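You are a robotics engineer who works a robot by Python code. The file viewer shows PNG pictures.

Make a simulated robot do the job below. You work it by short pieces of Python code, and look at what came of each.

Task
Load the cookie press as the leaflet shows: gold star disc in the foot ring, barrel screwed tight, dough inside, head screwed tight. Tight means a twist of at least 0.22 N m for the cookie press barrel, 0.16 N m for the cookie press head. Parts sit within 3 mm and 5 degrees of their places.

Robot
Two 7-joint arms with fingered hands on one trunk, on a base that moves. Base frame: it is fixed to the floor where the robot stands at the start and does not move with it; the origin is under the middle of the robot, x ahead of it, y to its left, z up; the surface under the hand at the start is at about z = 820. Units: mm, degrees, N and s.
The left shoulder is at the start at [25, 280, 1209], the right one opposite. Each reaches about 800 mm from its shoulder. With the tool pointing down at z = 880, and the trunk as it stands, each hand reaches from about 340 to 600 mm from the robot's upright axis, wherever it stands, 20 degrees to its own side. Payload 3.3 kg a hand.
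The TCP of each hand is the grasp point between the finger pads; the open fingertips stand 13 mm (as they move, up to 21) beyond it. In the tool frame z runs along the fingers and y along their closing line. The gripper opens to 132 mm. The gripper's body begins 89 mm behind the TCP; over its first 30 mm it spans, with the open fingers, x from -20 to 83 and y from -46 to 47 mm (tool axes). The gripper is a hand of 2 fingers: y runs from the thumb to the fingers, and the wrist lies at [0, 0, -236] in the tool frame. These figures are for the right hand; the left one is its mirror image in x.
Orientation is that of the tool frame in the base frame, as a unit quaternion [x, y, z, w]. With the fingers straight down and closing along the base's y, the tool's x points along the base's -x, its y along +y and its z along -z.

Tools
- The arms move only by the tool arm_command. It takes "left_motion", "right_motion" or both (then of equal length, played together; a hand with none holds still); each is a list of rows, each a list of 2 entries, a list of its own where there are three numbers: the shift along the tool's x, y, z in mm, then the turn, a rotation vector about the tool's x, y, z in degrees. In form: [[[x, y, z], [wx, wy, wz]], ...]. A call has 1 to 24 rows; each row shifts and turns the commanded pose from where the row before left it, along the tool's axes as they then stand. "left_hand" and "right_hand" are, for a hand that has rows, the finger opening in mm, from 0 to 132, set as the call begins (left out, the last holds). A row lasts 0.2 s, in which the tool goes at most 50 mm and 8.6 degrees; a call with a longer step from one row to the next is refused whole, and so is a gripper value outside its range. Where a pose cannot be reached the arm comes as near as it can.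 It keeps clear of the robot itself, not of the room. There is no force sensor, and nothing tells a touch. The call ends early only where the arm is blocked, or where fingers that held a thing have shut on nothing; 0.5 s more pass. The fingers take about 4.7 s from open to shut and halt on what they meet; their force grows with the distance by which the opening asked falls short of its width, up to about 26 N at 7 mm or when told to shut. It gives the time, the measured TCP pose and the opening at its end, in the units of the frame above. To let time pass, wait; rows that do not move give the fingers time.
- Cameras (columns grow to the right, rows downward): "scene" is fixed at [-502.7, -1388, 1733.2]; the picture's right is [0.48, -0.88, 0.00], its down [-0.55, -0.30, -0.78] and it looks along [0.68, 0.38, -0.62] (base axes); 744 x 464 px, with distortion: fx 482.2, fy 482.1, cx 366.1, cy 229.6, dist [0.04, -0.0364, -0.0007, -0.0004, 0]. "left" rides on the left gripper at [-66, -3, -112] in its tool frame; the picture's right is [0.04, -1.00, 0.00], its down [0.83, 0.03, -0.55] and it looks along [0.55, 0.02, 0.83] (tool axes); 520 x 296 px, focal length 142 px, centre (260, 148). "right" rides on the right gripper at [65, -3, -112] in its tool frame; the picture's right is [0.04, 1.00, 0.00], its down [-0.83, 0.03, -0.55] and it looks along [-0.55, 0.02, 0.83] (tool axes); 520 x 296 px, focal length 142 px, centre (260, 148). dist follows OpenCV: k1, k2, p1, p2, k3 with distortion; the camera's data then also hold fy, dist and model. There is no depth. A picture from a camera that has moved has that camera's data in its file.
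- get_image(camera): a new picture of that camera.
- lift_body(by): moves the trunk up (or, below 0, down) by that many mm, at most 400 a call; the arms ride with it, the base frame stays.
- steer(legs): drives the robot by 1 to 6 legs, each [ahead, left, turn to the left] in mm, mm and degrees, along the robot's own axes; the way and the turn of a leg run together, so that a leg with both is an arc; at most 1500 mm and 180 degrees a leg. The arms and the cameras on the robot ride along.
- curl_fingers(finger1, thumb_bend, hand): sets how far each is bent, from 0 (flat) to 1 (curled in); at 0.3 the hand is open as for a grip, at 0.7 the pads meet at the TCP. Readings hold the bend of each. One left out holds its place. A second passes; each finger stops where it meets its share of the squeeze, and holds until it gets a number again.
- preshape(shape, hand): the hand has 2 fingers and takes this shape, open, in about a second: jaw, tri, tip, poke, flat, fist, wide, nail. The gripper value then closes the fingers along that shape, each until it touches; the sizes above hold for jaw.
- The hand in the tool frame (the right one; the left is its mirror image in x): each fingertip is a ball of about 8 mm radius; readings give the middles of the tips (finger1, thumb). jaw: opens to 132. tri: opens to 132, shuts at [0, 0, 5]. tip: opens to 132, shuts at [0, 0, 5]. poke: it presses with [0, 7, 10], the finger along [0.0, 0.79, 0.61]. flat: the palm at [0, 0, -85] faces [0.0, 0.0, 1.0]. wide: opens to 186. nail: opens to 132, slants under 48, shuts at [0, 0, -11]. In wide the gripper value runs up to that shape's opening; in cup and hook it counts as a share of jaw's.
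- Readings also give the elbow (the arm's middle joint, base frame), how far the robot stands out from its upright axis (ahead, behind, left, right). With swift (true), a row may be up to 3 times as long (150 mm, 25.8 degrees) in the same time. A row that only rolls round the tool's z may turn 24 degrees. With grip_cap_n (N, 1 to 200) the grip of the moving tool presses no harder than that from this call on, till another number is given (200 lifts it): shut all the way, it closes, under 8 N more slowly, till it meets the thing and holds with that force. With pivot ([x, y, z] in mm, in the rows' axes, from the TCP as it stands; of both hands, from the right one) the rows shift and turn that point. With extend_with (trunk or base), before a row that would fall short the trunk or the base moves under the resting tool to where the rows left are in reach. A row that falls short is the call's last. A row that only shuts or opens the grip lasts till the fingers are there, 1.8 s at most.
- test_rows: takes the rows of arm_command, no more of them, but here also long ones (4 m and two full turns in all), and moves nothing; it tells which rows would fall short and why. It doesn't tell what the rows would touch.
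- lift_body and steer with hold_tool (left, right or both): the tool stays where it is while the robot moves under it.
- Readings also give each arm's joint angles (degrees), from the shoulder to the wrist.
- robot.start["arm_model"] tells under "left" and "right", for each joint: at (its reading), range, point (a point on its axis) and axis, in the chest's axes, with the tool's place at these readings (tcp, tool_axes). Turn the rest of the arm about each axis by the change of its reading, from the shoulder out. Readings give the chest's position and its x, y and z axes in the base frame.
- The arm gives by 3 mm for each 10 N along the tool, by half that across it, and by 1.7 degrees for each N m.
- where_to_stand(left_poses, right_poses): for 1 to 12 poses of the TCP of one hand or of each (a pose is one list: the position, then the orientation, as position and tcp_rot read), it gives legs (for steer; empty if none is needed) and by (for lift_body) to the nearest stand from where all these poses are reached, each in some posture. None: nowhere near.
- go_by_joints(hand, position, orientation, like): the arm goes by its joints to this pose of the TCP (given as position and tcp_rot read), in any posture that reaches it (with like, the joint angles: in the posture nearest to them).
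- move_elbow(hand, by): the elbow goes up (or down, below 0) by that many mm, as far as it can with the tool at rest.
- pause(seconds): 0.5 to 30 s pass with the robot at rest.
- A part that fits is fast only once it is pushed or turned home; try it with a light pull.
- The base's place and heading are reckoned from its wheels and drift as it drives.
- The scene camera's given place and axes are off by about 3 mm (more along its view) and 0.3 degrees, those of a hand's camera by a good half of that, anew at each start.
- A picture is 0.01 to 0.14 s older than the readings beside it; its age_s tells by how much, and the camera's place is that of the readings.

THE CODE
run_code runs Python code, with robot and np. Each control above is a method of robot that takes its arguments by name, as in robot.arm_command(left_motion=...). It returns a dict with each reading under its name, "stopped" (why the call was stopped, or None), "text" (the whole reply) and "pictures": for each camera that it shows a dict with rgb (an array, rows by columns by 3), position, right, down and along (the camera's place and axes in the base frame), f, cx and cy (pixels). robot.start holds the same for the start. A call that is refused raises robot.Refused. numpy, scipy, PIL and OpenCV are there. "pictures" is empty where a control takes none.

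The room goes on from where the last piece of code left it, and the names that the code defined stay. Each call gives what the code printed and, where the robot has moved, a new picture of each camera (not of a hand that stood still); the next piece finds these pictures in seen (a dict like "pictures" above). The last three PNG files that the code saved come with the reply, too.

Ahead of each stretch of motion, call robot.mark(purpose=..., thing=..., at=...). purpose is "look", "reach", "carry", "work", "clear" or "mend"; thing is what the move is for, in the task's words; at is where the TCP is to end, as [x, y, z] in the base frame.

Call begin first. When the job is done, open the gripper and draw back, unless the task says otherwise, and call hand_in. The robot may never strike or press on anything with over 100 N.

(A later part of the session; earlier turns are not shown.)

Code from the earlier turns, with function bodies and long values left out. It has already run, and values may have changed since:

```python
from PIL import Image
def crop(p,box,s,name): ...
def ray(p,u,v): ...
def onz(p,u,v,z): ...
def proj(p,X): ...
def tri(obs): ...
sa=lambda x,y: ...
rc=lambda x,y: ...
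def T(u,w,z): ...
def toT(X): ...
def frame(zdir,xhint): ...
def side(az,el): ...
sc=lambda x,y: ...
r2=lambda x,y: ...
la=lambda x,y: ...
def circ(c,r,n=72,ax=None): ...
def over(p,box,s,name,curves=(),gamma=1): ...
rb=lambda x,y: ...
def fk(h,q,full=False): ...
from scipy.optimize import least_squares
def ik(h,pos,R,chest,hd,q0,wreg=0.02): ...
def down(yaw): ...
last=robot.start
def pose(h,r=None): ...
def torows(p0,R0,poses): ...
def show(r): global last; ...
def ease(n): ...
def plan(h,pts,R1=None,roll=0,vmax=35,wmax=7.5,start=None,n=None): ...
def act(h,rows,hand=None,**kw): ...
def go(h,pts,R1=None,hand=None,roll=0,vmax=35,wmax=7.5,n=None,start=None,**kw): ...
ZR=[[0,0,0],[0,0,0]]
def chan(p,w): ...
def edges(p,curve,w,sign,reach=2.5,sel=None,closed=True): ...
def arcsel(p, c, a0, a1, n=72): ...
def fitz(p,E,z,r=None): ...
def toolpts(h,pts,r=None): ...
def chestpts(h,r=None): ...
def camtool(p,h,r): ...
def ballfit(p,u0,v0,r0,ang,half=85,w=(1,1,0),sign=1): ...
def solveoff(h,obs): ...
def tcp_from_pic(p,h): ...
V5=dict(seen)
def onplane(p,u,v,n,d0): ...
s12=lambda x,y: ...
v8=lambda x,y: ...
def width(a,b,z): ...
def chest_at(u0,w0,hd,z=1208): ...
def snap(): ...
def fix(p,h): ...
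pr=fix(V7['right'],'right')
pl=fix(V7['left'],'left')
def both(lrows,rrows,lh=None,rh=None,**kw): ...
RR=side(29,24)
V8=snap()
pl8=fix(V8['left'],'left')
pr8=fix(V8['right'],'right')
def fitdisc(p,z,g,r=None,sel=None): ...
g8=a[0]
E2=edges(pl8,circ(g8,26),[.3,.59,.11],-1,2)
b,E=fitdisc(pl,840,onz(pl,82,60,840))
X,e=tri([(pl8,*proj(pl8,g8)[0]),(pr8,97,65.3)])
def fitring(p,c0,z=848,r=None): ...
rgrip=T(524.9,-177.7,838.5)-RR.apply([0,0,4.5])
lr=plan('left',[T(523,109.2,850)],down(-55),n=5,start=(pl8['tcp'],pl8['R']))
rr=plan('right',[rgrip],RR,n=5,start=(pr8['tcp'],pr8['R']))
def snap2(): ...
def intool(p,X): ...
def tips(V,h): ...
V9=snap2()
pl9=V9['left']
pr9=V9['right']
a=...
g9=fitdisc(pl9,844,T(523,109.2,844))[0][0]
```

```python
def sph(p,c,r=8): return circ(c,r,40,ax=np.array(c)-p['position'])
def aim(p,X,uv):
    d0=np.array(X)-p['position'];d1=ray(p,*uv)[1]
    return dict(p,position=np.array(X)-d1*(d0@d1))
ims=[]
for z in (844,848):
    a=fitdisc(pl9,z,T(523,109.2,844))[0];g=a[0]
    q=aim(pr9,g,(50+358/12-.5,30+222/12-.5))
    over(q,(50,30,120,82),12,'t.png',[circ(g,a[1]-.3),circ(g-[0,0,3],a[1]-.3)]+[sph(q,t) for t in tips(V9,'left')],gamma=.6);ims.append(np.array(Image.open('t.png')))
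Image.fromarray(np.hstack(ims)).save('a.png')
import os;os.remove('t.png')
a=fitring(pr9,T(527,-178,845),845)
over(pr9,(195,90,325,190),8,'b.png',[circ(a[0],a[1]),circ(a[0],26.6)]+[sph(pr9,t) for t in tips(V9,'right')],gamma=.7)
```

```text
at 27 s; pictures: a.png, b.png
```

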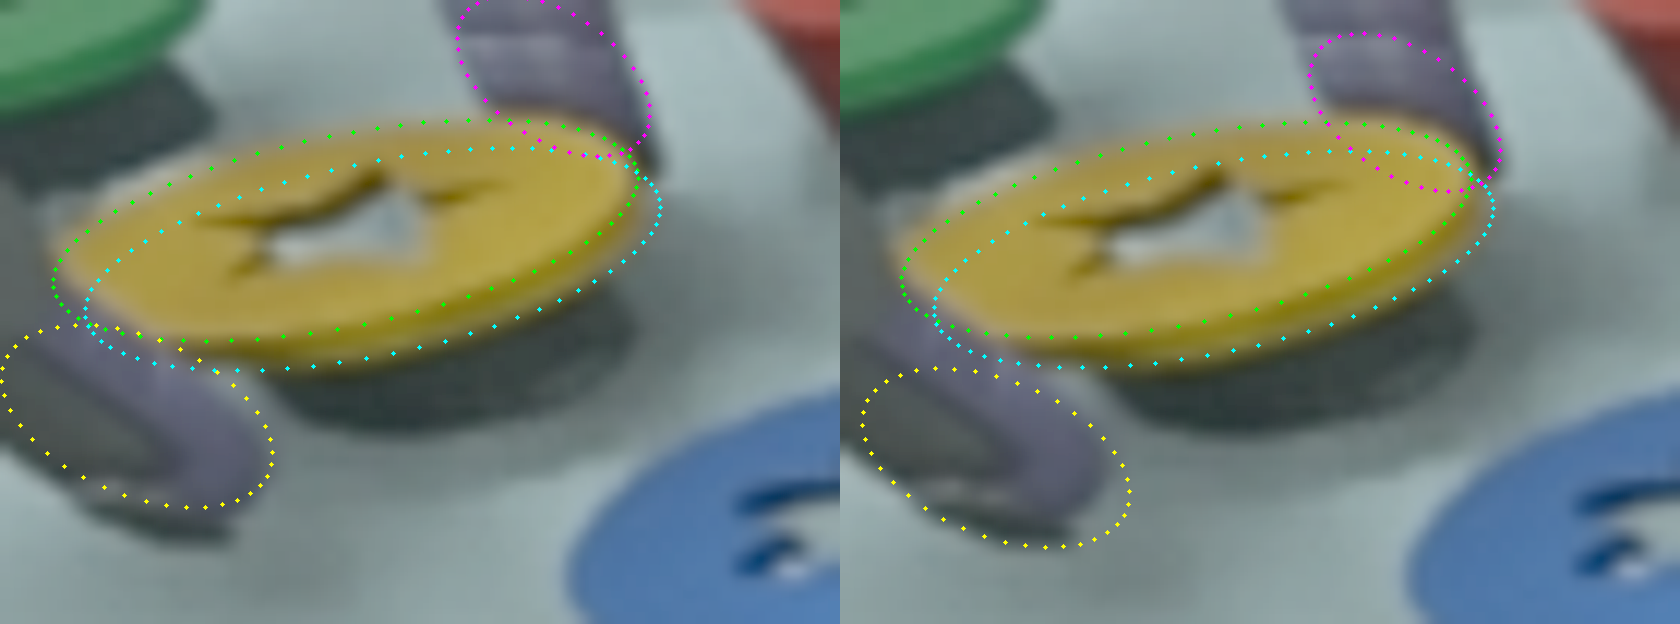

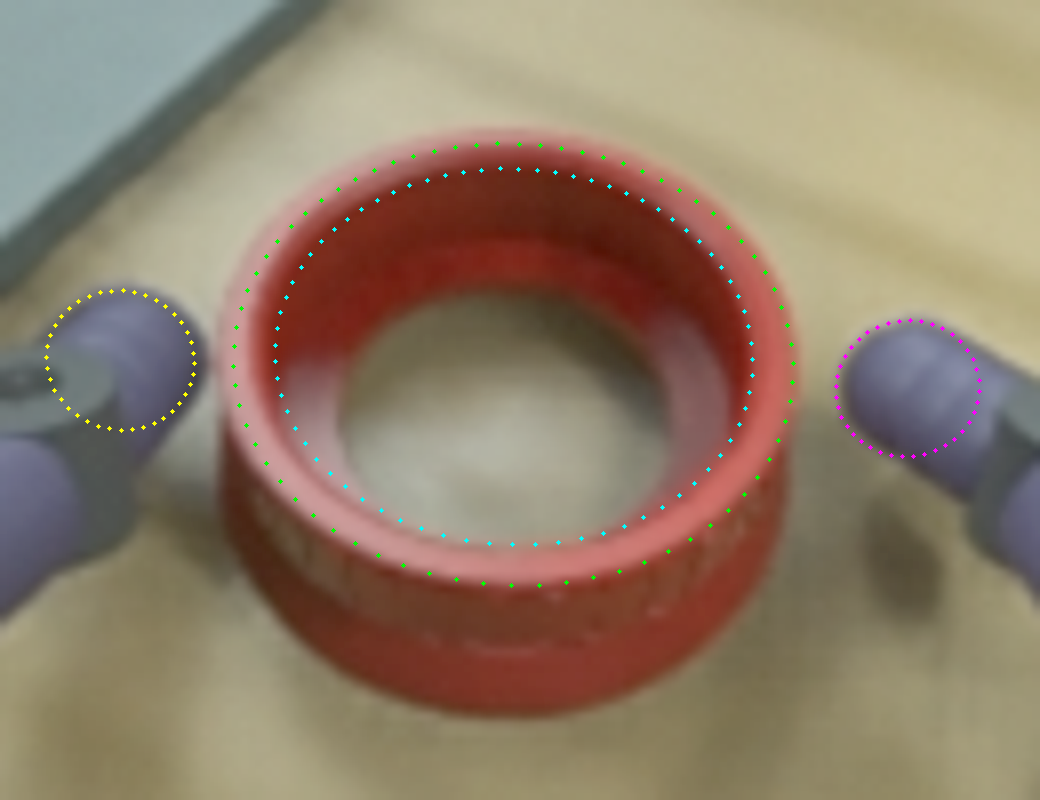

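```python
def fitring(p,c0,z=848,r=None):
    for i in range(2):
        E=np.r_[edges(p,circ(c0,31.7),[-1,1,0],1,sel=arcsel(p,c0,105,255)),edges(p,circ(c0,31.7),[1,.5,0],-1,1.8,sel=arcsel(p,c0,-65,65))]
        a=fitz(p,E,z,r);c0=a[0]
    return a
def ringtool(p,c0,rad=31.6):
    a=fitring(p,c0,c0[2]);X=p['position']+(a[0]-p['position'])*rad/a[1]
    b=p['tcp']+p['R'].apply([0,0,4.5]);f=p['R'].apply([0,0,1.]);f[2]=0;f/=np.linalg.norm(f)
    return X,np.array([(X-b)@f,intool(p,X)[1],(X-b)[2]]),a[2]
print('first grip',ringtool(fix(V5['right'],'right'),T(866,-397,847)))
X,rel,e=ringtool(pr9,T(527,-178,846));print(toT(X),rel,e)
tg=X-[0,0,8.0]-pr9['R'].apply([0,0,4.3])
d=pr9['R'].inv().apply(tg-pr9['tcp']);print(d)
both([[[1.9,2.2,-.3],[0,0,0]],ZR],[[[float(x) for x in d],[0,0,0]],ZR],0,0,grip_cap_n=4)
V10=snap2();print(last['left_fingertips'],last['right_fingertips'])
print(ringtool(V10['right'],X))
def disctool(p,rad=26.9):
    g=p['tcp']+p['R'].apply([0,0,3.5]);a=fitdisc(p,g[2],g)[0];X=p['position']+(a[0]-p['position'])*rad/a[1];return toT(X),intool(p,X),a[2]
print(disctool(V10['left']))
crop(V10['left'],(200,100,330,180),8,'a.png');crop(V10['right'],(40,20,140,100),10,'b.png')
```

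```text
first grip (array([ 624.27, -717.98,  847.65]), array([-0.96,  1.36,  8.09]), 0.13)
[ 527.  -177.5  847. ] [ 0.93 -1.79  8.29] 0.08
[ 0.64 -1.78  0.93]
t 27.7 stopped None
left [ 522.2 -117.2  846.8] T [524.2 108.1 846.8] z [-0.0082 -0.0036 -1.    ] yaw -54.99 open 49.8 q [107.3, 53.7, -127.9, 106.5, -63.4, 2.5, -166.0]
right [ 402.7 -378.2  840.1] T [ 522.7 -179.   840.1] z [ 0.9104  0.0745 -0.407 ] yaw -151.43 open 61.1 q [15.3, -4.0, -44.6, 84.7, -7.2, -30.6, 98.7]
base [-1.8, -155.9, -43.3] chest [5.8, -160.7, 1208.2]
pic tcp [522.9 107.7 848.8] [ 521.8 -177.3  840.8]
[[-0.2, 33.7, 5.3], [-0.2, -34.0, 5.6]] [[0.4, 39.0, 4.9], [0.7, -39.4, 5.4]]
(array([ 406.89, -377.02,  846.8 ]), array([0.08, 1.07, 7.79]), 0.11)
(array([523.4, 107.9, 845.7]), array([-0.06,  0.52,  3.06]), 0.07)
at 28 s; pictures: scene, right, left, a.png, b.png
```

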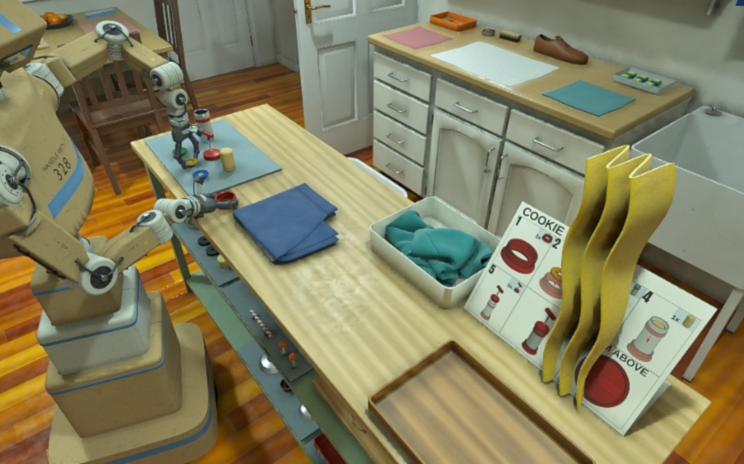

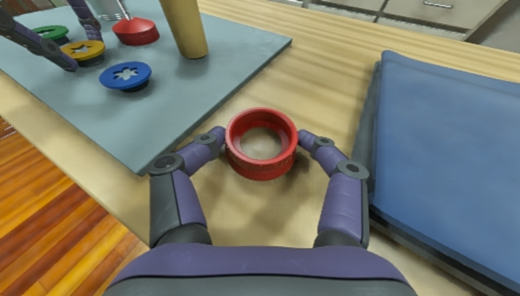

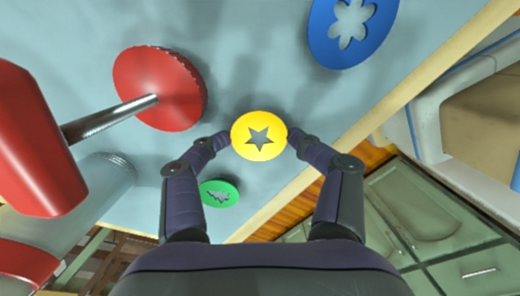

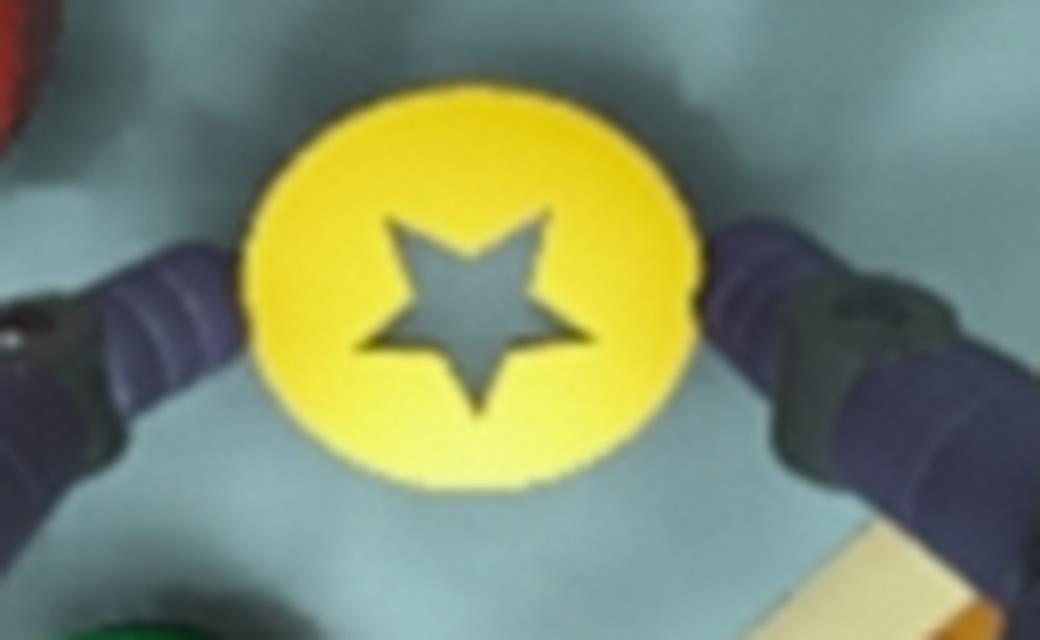

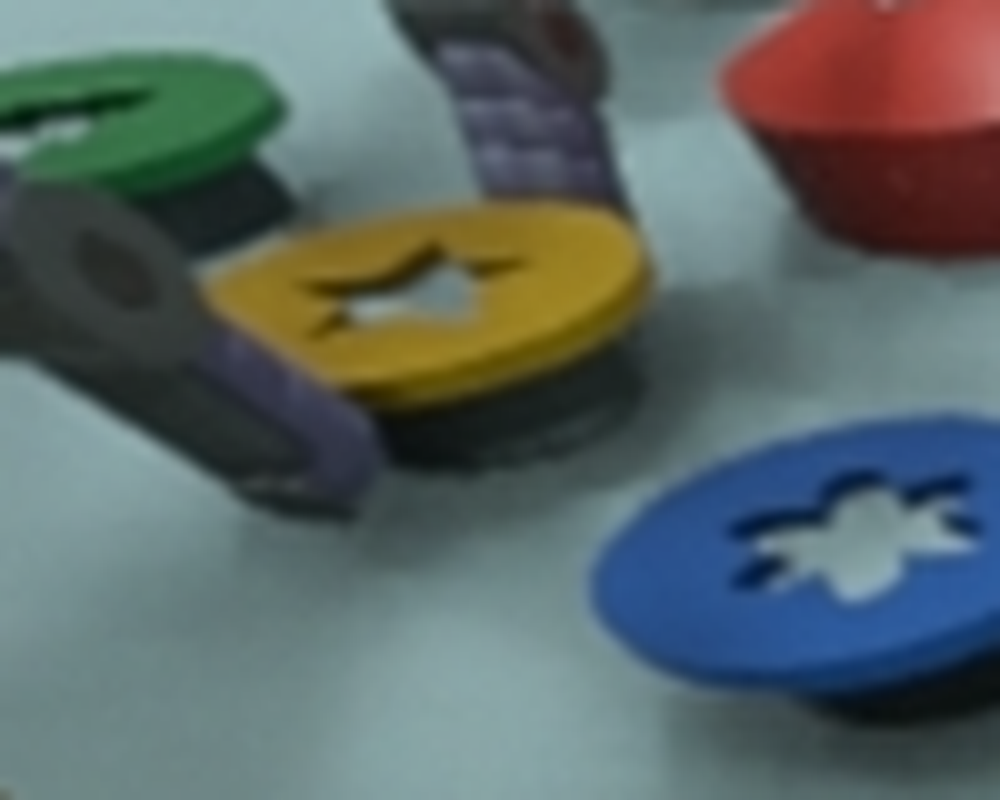

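```python
robot.mark(purpose='carry',thing='gold star disc',at=list(T(526,-176,864)))
st=lambda V,h:(V[h]['tcp'],V[h]['R'])
p0,R0=st(V10,'left')
up=[(p0+[0,0,5],R0),(p0+[0,0,16],R0)]
lr=torows(p0,R0,up)+plan('left',[T(521,90,884),T(518,-40,895),T(526,-176,884)],down(-22),vmax=36,start=up[-1])
act('left',lr)
V11=snap2();print(last['left_fingertips'],last['right_fingertips'])
print(disctool(V11['left']))
crop(V11['left'],(190,80,340,190),7,'a.png');crop(V11['right'],(180,60,340,200),6.5,'b.png')
```

```text
t 31.4 stopped None
left [ 408.9 -374.5  881.8] T [ 526.8 -173.1  881.8] z [-0.0053 -0.0021 -1.    ] yaw -22.11 open 49.2 q [100.1, 3.5, -113.1, 70.0, -71.4, 15.9, -115.7]
right [ 402.3 -378.7  840. ] T [ 522.5 -179.6  840. ] z [ 0.9106  0.0717 -0.407 ] yaw -151.51 open 60.0 q [15.2, -4.0, -44.7, 84.7, -7.0, -30.7, 98.5]
base [-1.8, -155.9, -43.3] chest [4.1, -161.7, 1207.2]
pic tcp [ 526.7 -172.7  884.3] [ 521.8 -178.6  841.6]
[[-0.2, 33.0, 4.5], [0.0, -32.3, 4.0]] [[0.3, 38.0, 5.3], [0.3, -38.6, 3.5]]
(array([ 526.4, -172.1,  879.4]), array([0.53, 0.48, 4.82]), 0.2)
at 31 s; pictures: scene, left, a.png, b.png
```

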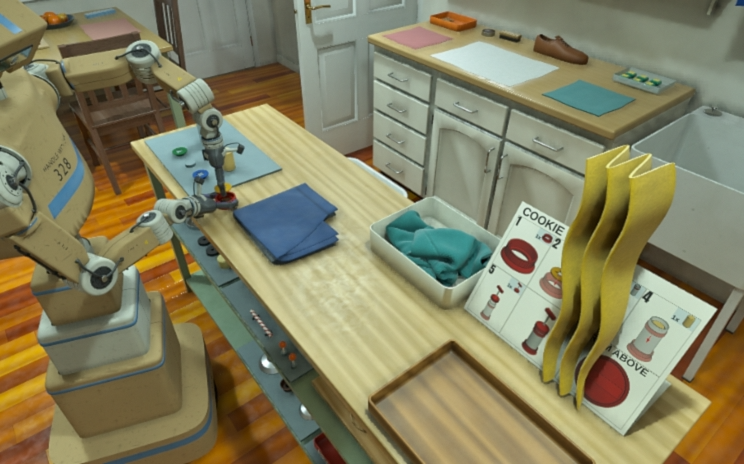

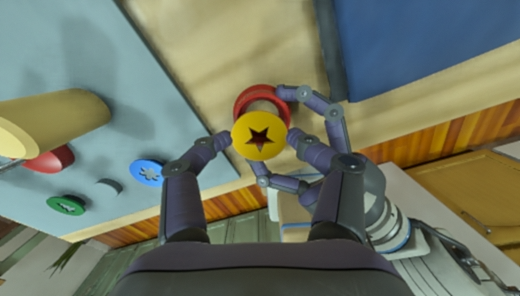

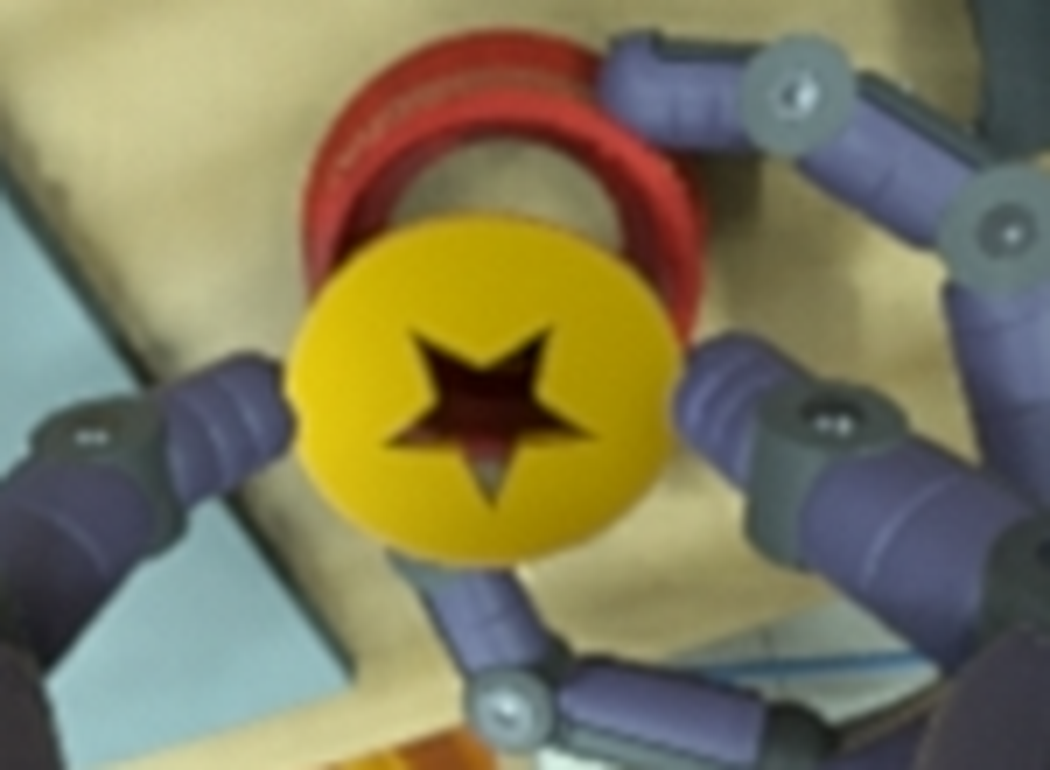

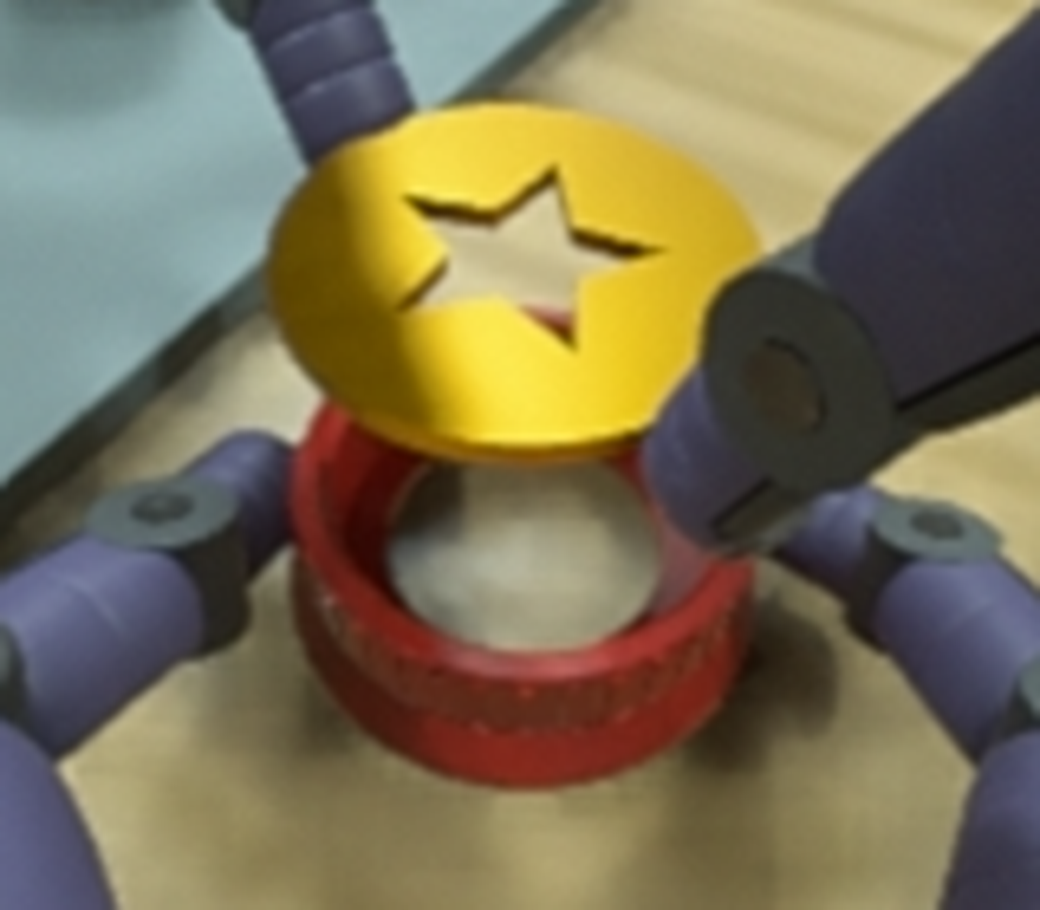

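```python
def fit3(p,Es,c0,ax=None):
    # Es: list of (edge pixels, radius, height above c); returns c
    Ds=[(np.array([ray(p,*e)[1] for e in E]),r,h) for E,r,h in Es if len(E)];o=p['position']
    def f(c):
        out=[]
        for D,r,h in Ds:
            X=o+D*((c[2]+h-o[2])/D[:,2])[:,None];out.append(np.linalg.norm(X[:,:2]-c[:2],axis=1)-r)
        return np.concatenate(out)
    s=least_squares(f,c0,loss='soft_l1',f_scale=.2);return s.x,round(float(np.median(np.abs(s.fun))),2)
ring10=ringtool(V10['right'],X)[0]
p=V10['right']
Ef=edges(p,circ(ring10-[0,0,25],35.3),[-1,1,0],1,2.5,sel=arcsel(p,ring10,-75,75));print('flange10',[toT(fitz(p,Ef,ring10[2]-h)[0]) for h in (22,24,26)],fitz(p,Ef,ring10[2]-24)[1:],toT(ring10))
def ringnear(p,c0,a0=-80,a1=60):
    for i in range(2):
        E=edges(p,circ(c0,31.6),[1,.5,0],-1,1.8,sel=arcsel(p,c0,max(a0,-55),min(a1,55)))
        Ef=edges(p,circ(c0-[0,0,24],35.3),[-1,1,0],1,2.5,sel=arcsel(p,c0,a0,a1))
        a=fitz(p,E,c0[2],31.6);b=fitz(p,Ef,c0[2]-24,35.3);c0=np.r_[b[0][:2],c0[2]]
    return a,b
for V in (V10,V11):
    p=V['right'];c0=p['tcp']+p['R'].apply(intool(V10['right'],ring10));a,b=ringnear(p,c0);print('R ring',toT(a[0]),toT(b[0]),intool(p,a[0]),intool(p,b[0]),a[2],b[2])
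p=V11['right'];g=onz(p,180+518/6.5-.5,60+265/6.5-.5,876)
for i in range(3):
    E=np.r_[edges(p,circ(g,26.2),[-.5,-.5,1],1,3,sel=arcsel(p,g,110,185)),edges(p,circ(g,26.2),[-1,0,1],1,3,sel=arcsel(p,g,245,290)),edges(p,circ(g,26.2),[0,1,0],-1,2,sel=arcsel(p,g,-20,20))]
    g,e=fit3(p,[(E,26.2,0)],g)
print('R disc',toT(g),e)
over(p,(180,60,340,200),6.5,'b.png',[circ(g,26.2),circ(a[0],31.6),circ(b[0],35.3)])
p=V11['left']
for z in (847,850,853):
    a,b=ringnear(p,onz(p,262,115,z),-80,20) ;a2,b2=ringnear(p,onz(p,262,115,z),-20,80);print('L ring',toT(a[0]),toT(b[0]),a[2],b[2],toT(b2[0]),b2[2])
a,b=ringnear(p,onz(p,262,115,850),-80,20)
over(p,(190,70,340,190),7,'a.png',[circ(a[0],31.6),circ(a[0],27.2),circ(b[0],35.3)])
```

```text
flange10 [array([ 525. , -176.7,  824.8]), array([ 526.2, -176.1,  822.8]), array([ 527.4, -175.5,  820.8])] (np.float64(36.14), 0.13) [ 526.  -176.2  846.8]
R ring [ 525.9 -176.   846.8] [ 525.3 -176.5  822.8] [7.15 0.92 1.41] [-15.06   1.13  10.51] 0.06 0.19
R ring [ 525.4 -177.2  847.6] [ 524.9 -177.8  823.6] [7.   0.43 1.07] [-15.22   0.78  10.17] 0.26 0.26
R disc [ 525.5 -174.7  881.8] 0.14
L ring [ 532.7 -179.7  847. ] [ 533.9 -177.9  823. ] 0.25 0.58 [ 533.3 -182.   823. ] 0.71
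L ring [ 533.4 -179.1  850. ] [ 533.5 -178.3  826. ] 0.16 0.23 [ 533.5 -182.4  826. ] 0.84
L ring [ 538.3 -180.3  853. ] [ 538.1 -182.6  829. ] 0.27 0.51 [ 535.6 -185.1  829. ] 1.49
at 31 s; pictures: b.png, a.png
```

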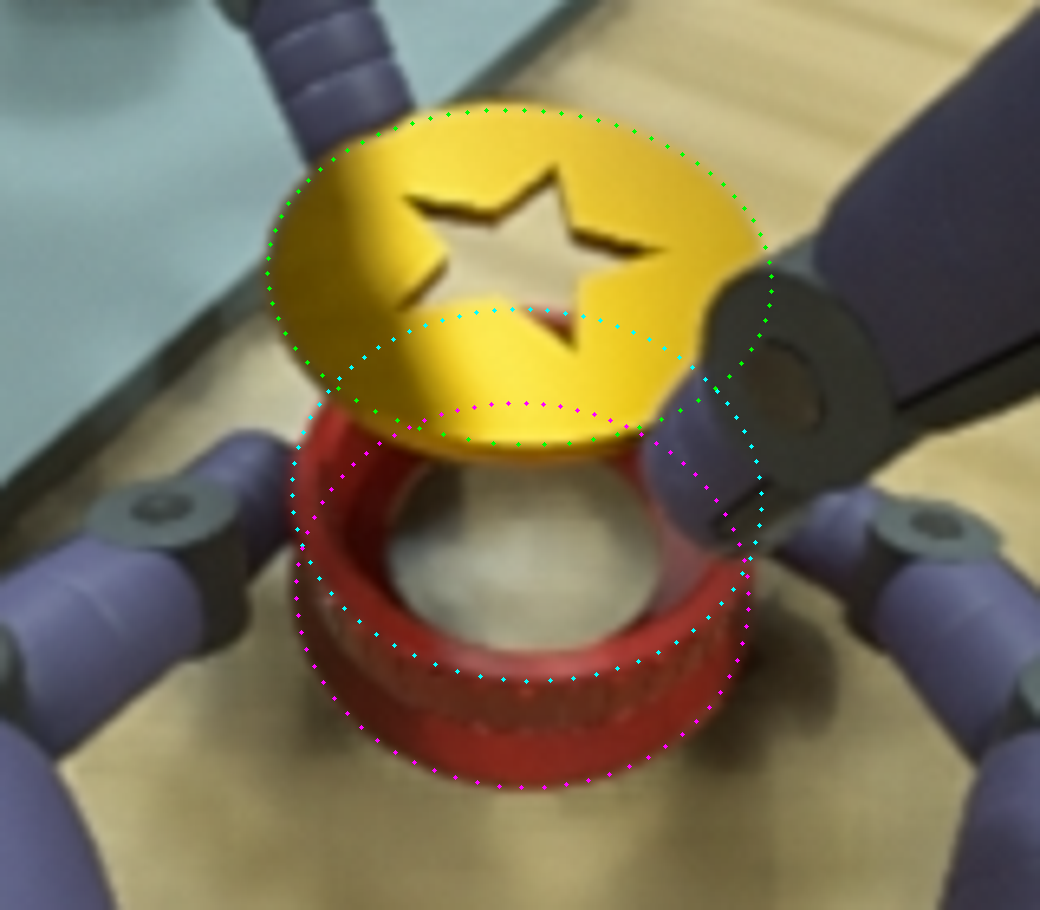

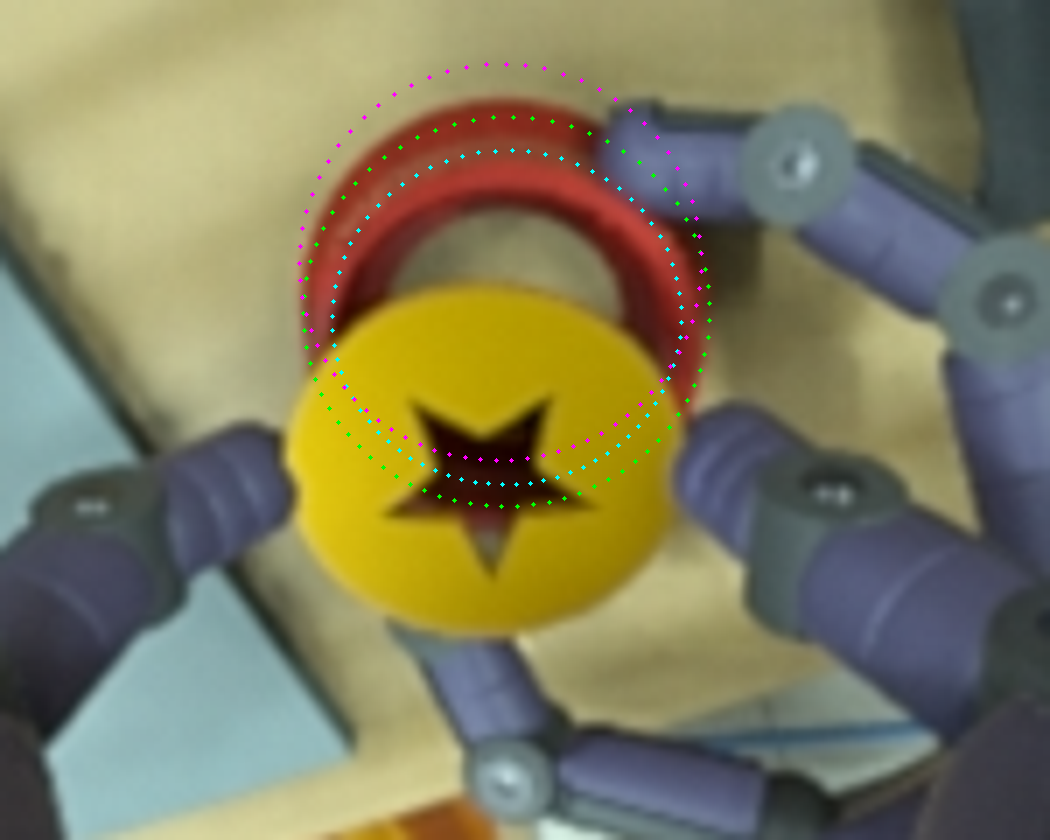

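```python
p=V11['left']
for z in (847,850,853):
    a,b=ringnear(p,onz(p,262,120.5,z),-80,20);print('L ring',toT(a[0]),toT(b[0]),a[2],b[2])
a,b=ringnear(p,onz(p,262,120.5,848),-80,20);c0=a[0]
E1=edges(p,circ(c0,27.5),[1,0,0],1,1.5,sel=arcsel(p,c0,-90,-35)|arcsel(p,c0,30,100))
E2=edges(p,circ(c0-[0,0,24],35.6),[-1,1,0],1,2,sel=arcsel(p,c0,-90,20)|arcsel(p,c0,70,95))
E3=edges(p,circ(c0,31.6),[-1,1,0],1,2,sel=arcsel(p,c0,-105,-90)|arcsel(p,c0,90,115))
cL,e=fit3(p,[(E1,27.5,0),(E2,35.7,-24),(E3,31.6,0)],c0);print(toT(cL),e,intool(p,cL))
over(p,(190,70,340,190),7,'a.png',[circ(cL,31.6),circ(cL,27.5),circ(cL-[0,0,24],35.7)])
```

```text
L ring [ 527.2 -176.5  847. ] [ 528.5 -174.9  823. ] 0.33 0.39
L ring [ 528.  -176.5  850. ] [ 529.  -175.2  826. ] 0.38 0.3
L ring [ 528.5 -176.8  853. ] [ 529.  -176.3  829. ] 0.32 0.18
[ 528.1 -176.1  849.8] 0.29 [-2.78 -2.56 34.42]
at 31 s; pictures: a.png
```

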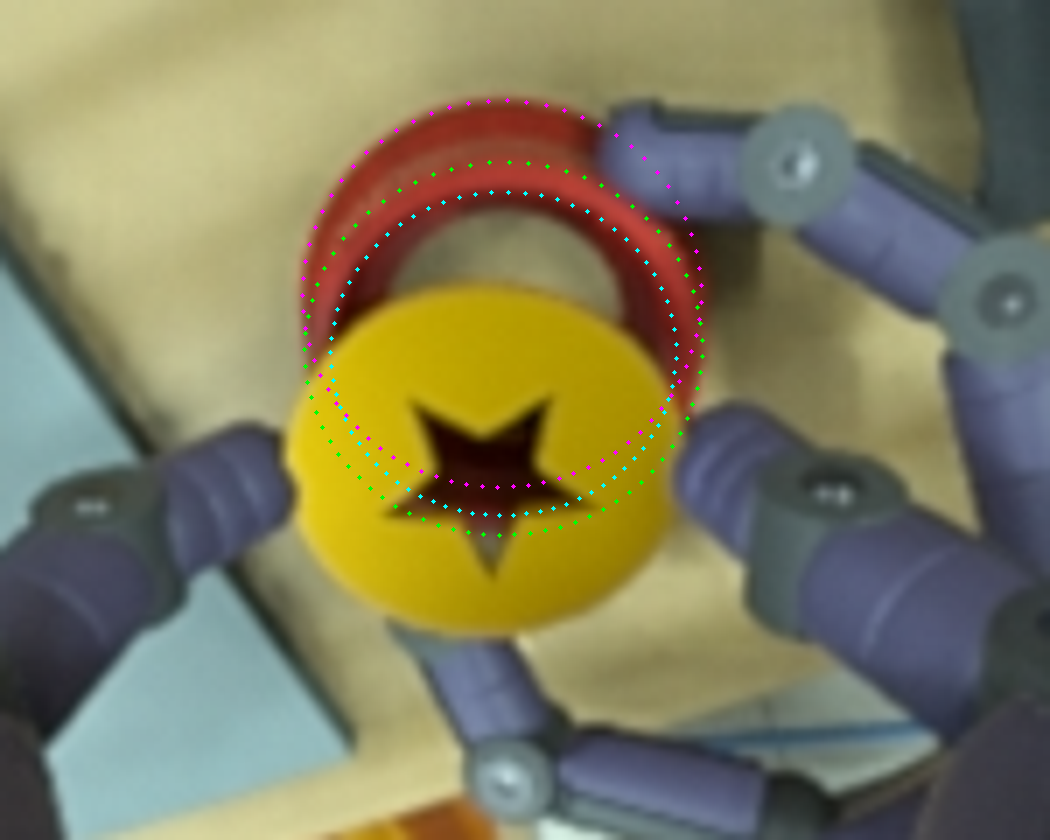

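```python
def rel(h,V,dT,n=None,vmax=12,R1=None):
    p0,R0=st(V,h);return plan(h,[p0+T(*dT)],R1,n=n,vmax=vmax,start=(p0,R0))
act('left',rel('left',V11,(-.1,-3.1,-22),n=4))
V12=snap2();print(last['left_fingertips'],last['right_fingertips'])
print(disctool(V12['left']))
def discR(p,g):
    for i in range(3):
        E=np.r_[edges(p,circ(g,26.2),[-.5,-.5,1],1,3,sel=arcsel(p,g,110,185)),edges(p,circ(g,26.2),[0,-1,1],1,3,sel=arcsel(p,g,245,290)),edges(p,circ(g,26.2),[0,1,0],-1,2,sel=arcsel(p,g,-20,20))]
        g,e=fit3(p,[(E,26.2,0)],g)
    return g,e
p=V12['right'];g2,e=discR(p,g+T(-.1,-3.1,-22));c0=p['tcp']+p['R'].apply([7,.6,1.1]);a,b=ringnear(p,c0);print('R',toT(g2),e,toT(a[0]),toT(b[0]))
over(p,(190,80,330,200),8,'b.png',[circ(g2,26.2),circ(a[0],31.6),circ(b[0],35.3)])
p=V12['left'];gl=p['tcp']+p['R'].apply([0,.5,3.5]);c1=np.r_[gl[:2],850]
over(p,(200,80,330,180),8,'a.png',[circ(gl,26.6),circ(c1,31.6),circ(c1-[0,0,24],35.7)])
```

```text
t 32.4 stopped None
left [ 406.2 -378.6  859.7] T [ 526.  -177.9  859.7] z [-0.0003  0.0045 -1.    ] yaw -22.11 open 49.2 q [97.3, 1.5, -114.8, 66.9, -69.6, 14.9, -116.4]
right [ 402.  -377.6  840.1] T [ 521.8 -178.7  840.1] z [ 0.9106  0.0717 -0.407 ] yaw -151.51 open 60.0 q [15.2, -4.0, -44.7, 84.7, -7.0, -30.7, 98.5]
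base [-1.8, -155.9, -43.3] chest [4.1, -161.9, 1207.2]
pic tcp [ 527.4 -178.1  860.8] [ 521.8 -178.6  841.6]
[[-0.2, 33.0, 4.5], [0.0, -32.3, 4.0]] [[0.3, 38.0, 5.3], [0.3, -38.6, 3.5]]
(array([ 527.6, -177.5,  856.9]), array([0.02, 0.56, 3.94]), 0.24)
R [ 525.4 -178.4  859.6] 0.28 [ 524.2 -176.8  847.6] [ 524.8 -177.8  823.6]
at 32 s; pictures: scene, left, b.png, a.png
```

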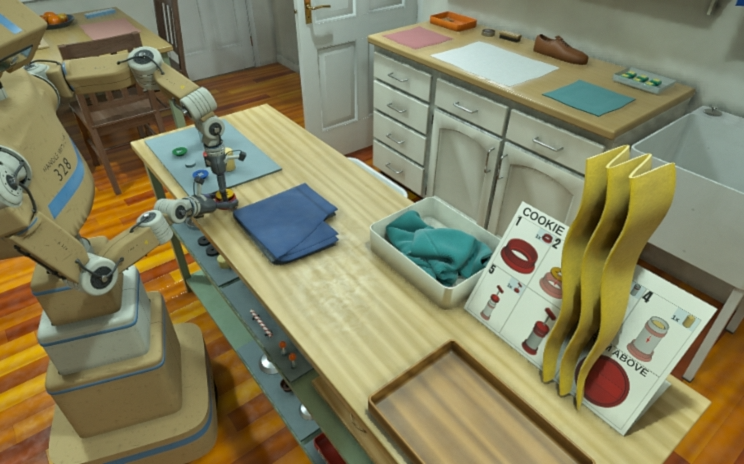

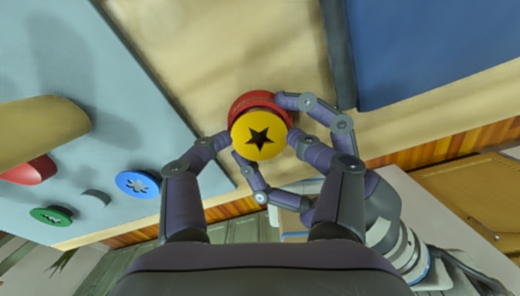

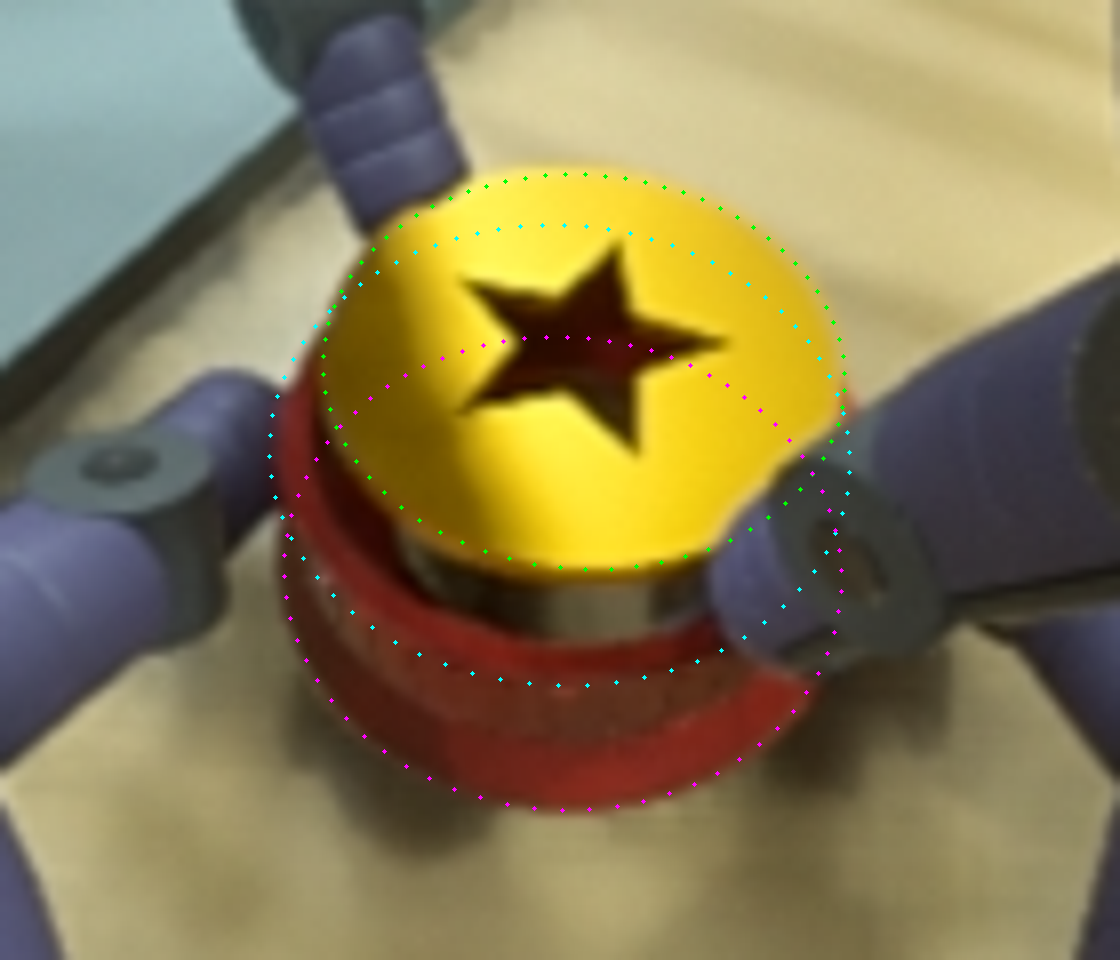

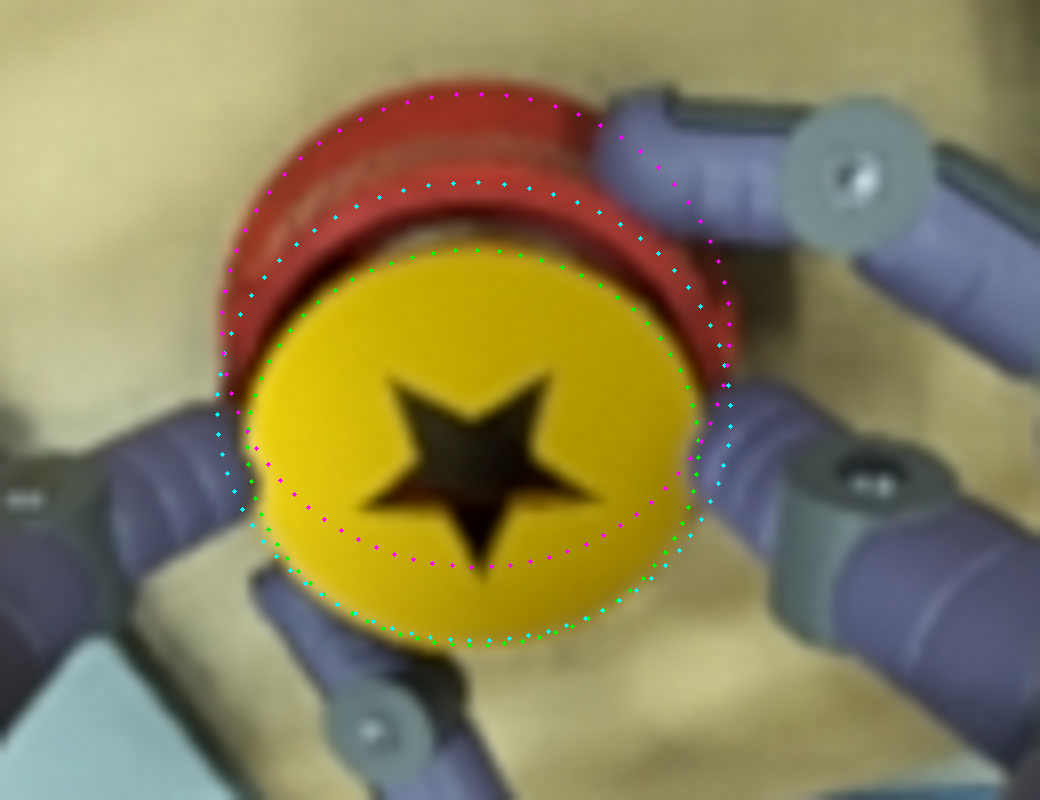

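```python
robot.mark(purpose='clear',thing='gold star disc',at=list(V12['left']['tcp']))
act('left',[ZR,ZR],62)
V13=snap2()
crop(V13['left'],(200,80,330,180),8,'a.png');crop(V13['right'],(190,80,330,200),8,'b.png')
```

```text
t 33.6 stopped None
left [ 406.2 -378.5  860. ] T [ 526.  -177.8  860. ] z [-0.0003  0.0045 -1.    ] yaw -22.11 open 61.4 q [97.4, 1.6, -114.7, 67.0, -69.6, 14.8, -116.3]
right [ 402.  -377.5  840.1] T [ 521.7 -178.6  840.1] z [ 0.9106  0.0717 -0.407 ] yaw -151.51 open 60.0 q [15.2, -4.0, -44.7, 84.7, -7.0, -30.7, 98.5]
base [-1.8, -155.9, -43.3] chest [4.0, -161.8, 1207.2]
pic tcp [ 527.4 -178.   861.1] [ 521.8 -178.7  841.6]
at 34 s; pictures: scene, left, a.png, b.png
```

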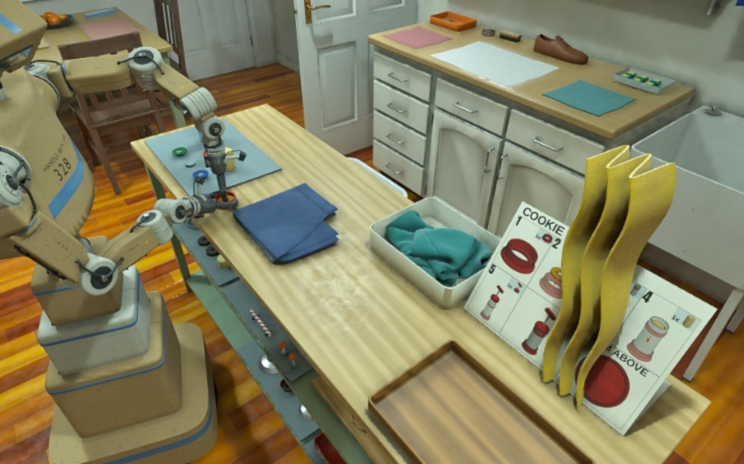

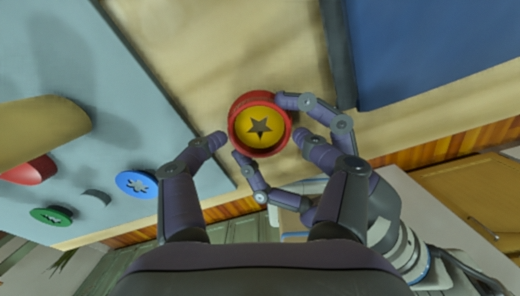

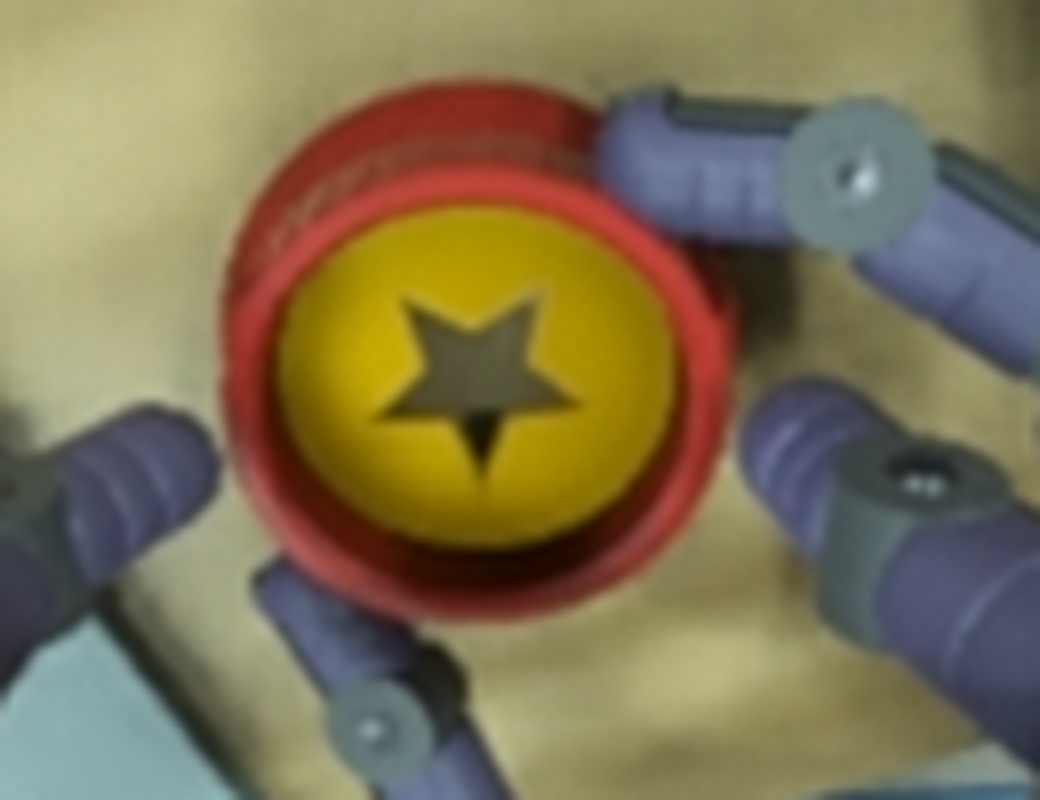

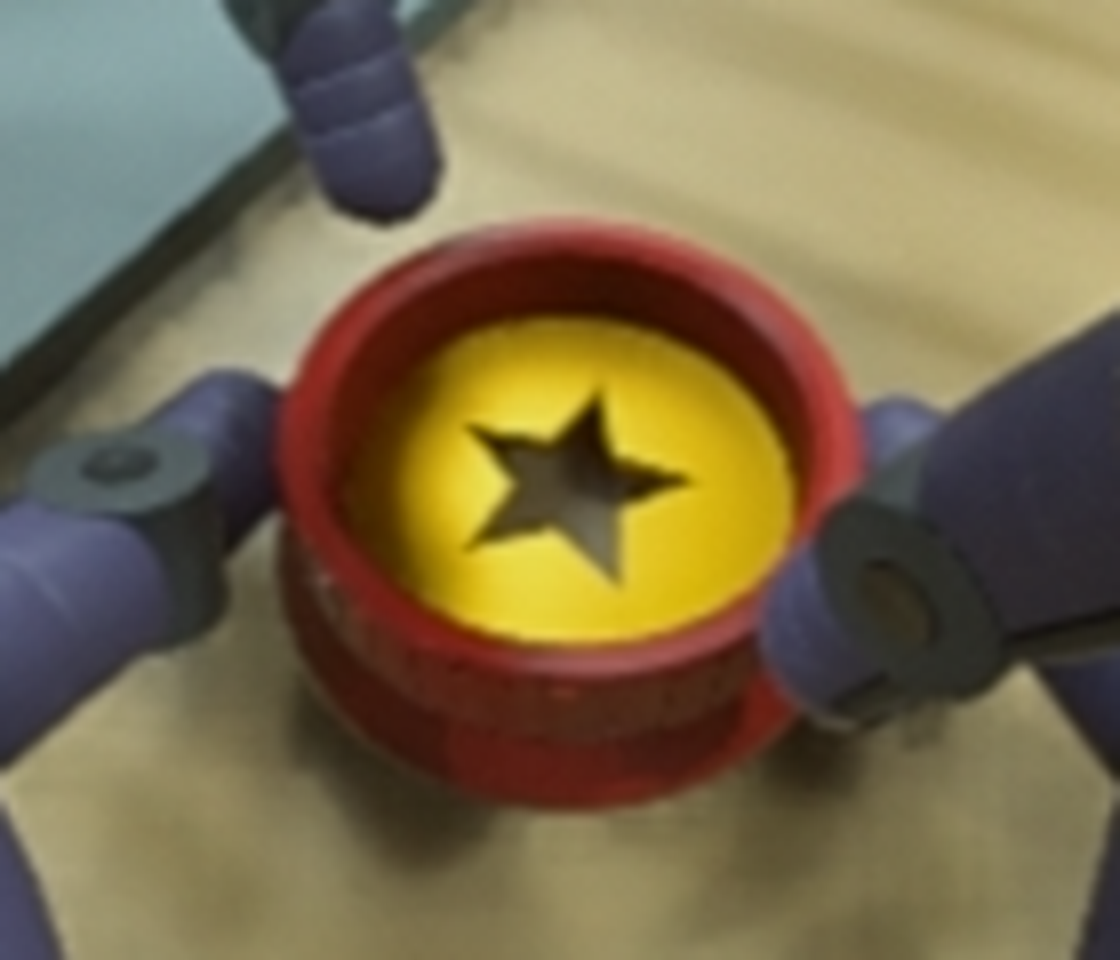

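```python
p=V13['right'];rR=ringtool(p,T(525,-177.5,847.6));print('ring R',toT(rR[0]),rR[1:])
g=rR[0]-[0,0,11];E=edges(p,circ(g,26),[0,1,0],-1,2,sel=arcsel(p,g,80,215));print('disc R',[(d,toT(fitz(p,E,rR[0][2]-d,26)[0])) for d in (9,11,13)])
p=V13['left'];c0=T(528.5,-177.5,848)
for i in range(2):
    E3=edges(p,circ(c0,31.6),[-1,1,0],1,2,sel=arcsel(p,c0,100,260));E1=edges(p,circ(c0,31.6),[1,0,0],-1,1.5,sel=arcsel(p,c0,-60,20))
    c0,e=fit3(p,[(E1,31.6,0),(E3,31.6,0)],c0)
rL=c0;print('ring L',toT(rL),e)
g=rL-[0,0,11];E=edges(p,circ(g,26),[0,1,0],-1,2,sel=arcsel(p,g,70,290));print('disc L',[(d,toT(fitz(p,E,rL[2]-d)[0]),fitz(p,E,rL[2]-d)[1]) for d in (9,11,13)])
def lines(p,c,r,z0,z1):
    d=np.array(c[:2])-p['position'][:2];D=np.linalg.norm(d);d/=D;n=np.array([-d[1],d[0]]);s=r/D
    return [np.array([np.r_[np.array(c[:2])+r*(sg*n*np.sqrt(1-s*s)-d*s),z] for z in np.linspace(z0,z1,20)]) for sg in (1,-1)]
b0=T(652,258,0)
over(pl8,(0,120,200,270),6,'a.png',[circ(b0+[0,0,828],26),circ(b0+[0,0,943],26)]+lines(pl8,b0,26,828,943))
print('cap',toT(onz(pl8,186,76,850)),toT(onz(pl9,157,96,850)))
for n,a,b in [('h corner',(82,33),(0,66)),('h far',(127,147),(43,219)),('rod foot',(184,79),(152,101))]:
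    X_,e=tri([(pl8,*a),(pl9,*b)]);print(n,toT(X_),e)
```

```text
ring R [ 525.7 -177.6  847.4] (array([-0.14,  0.9 ,  7.66]), 0.14)
disc R [(9, array([ 523.6, -178.7,  838.4])), (11, array([ 525.5, -178.1,  836.4])), (13, array([ 527.4, -177.5,  834.4]))]
ring L [ 528.4 -178.   848.1] 0.18
disc L [(9, array([ 529.5, -178.8,  839.1]), np.float64(25.82)), (11, array([ 528.7, -178.4,  837.1]), np.float64(26.2)), (13, array([ 527.8, -178. ,  835.1]), np.float64(26.58))]
cap [610.6 114.9 850. ] [608.9 115.2 850. ]
h corner [650.8 111.6 893.6] [3.4, 3.4]
h far [600.6 142.  931.3] [0.5, 0.5]
rod foot [607.7 115.4 859. ] [0.6, 0.6]
at 34 s; pictures: a.png
```

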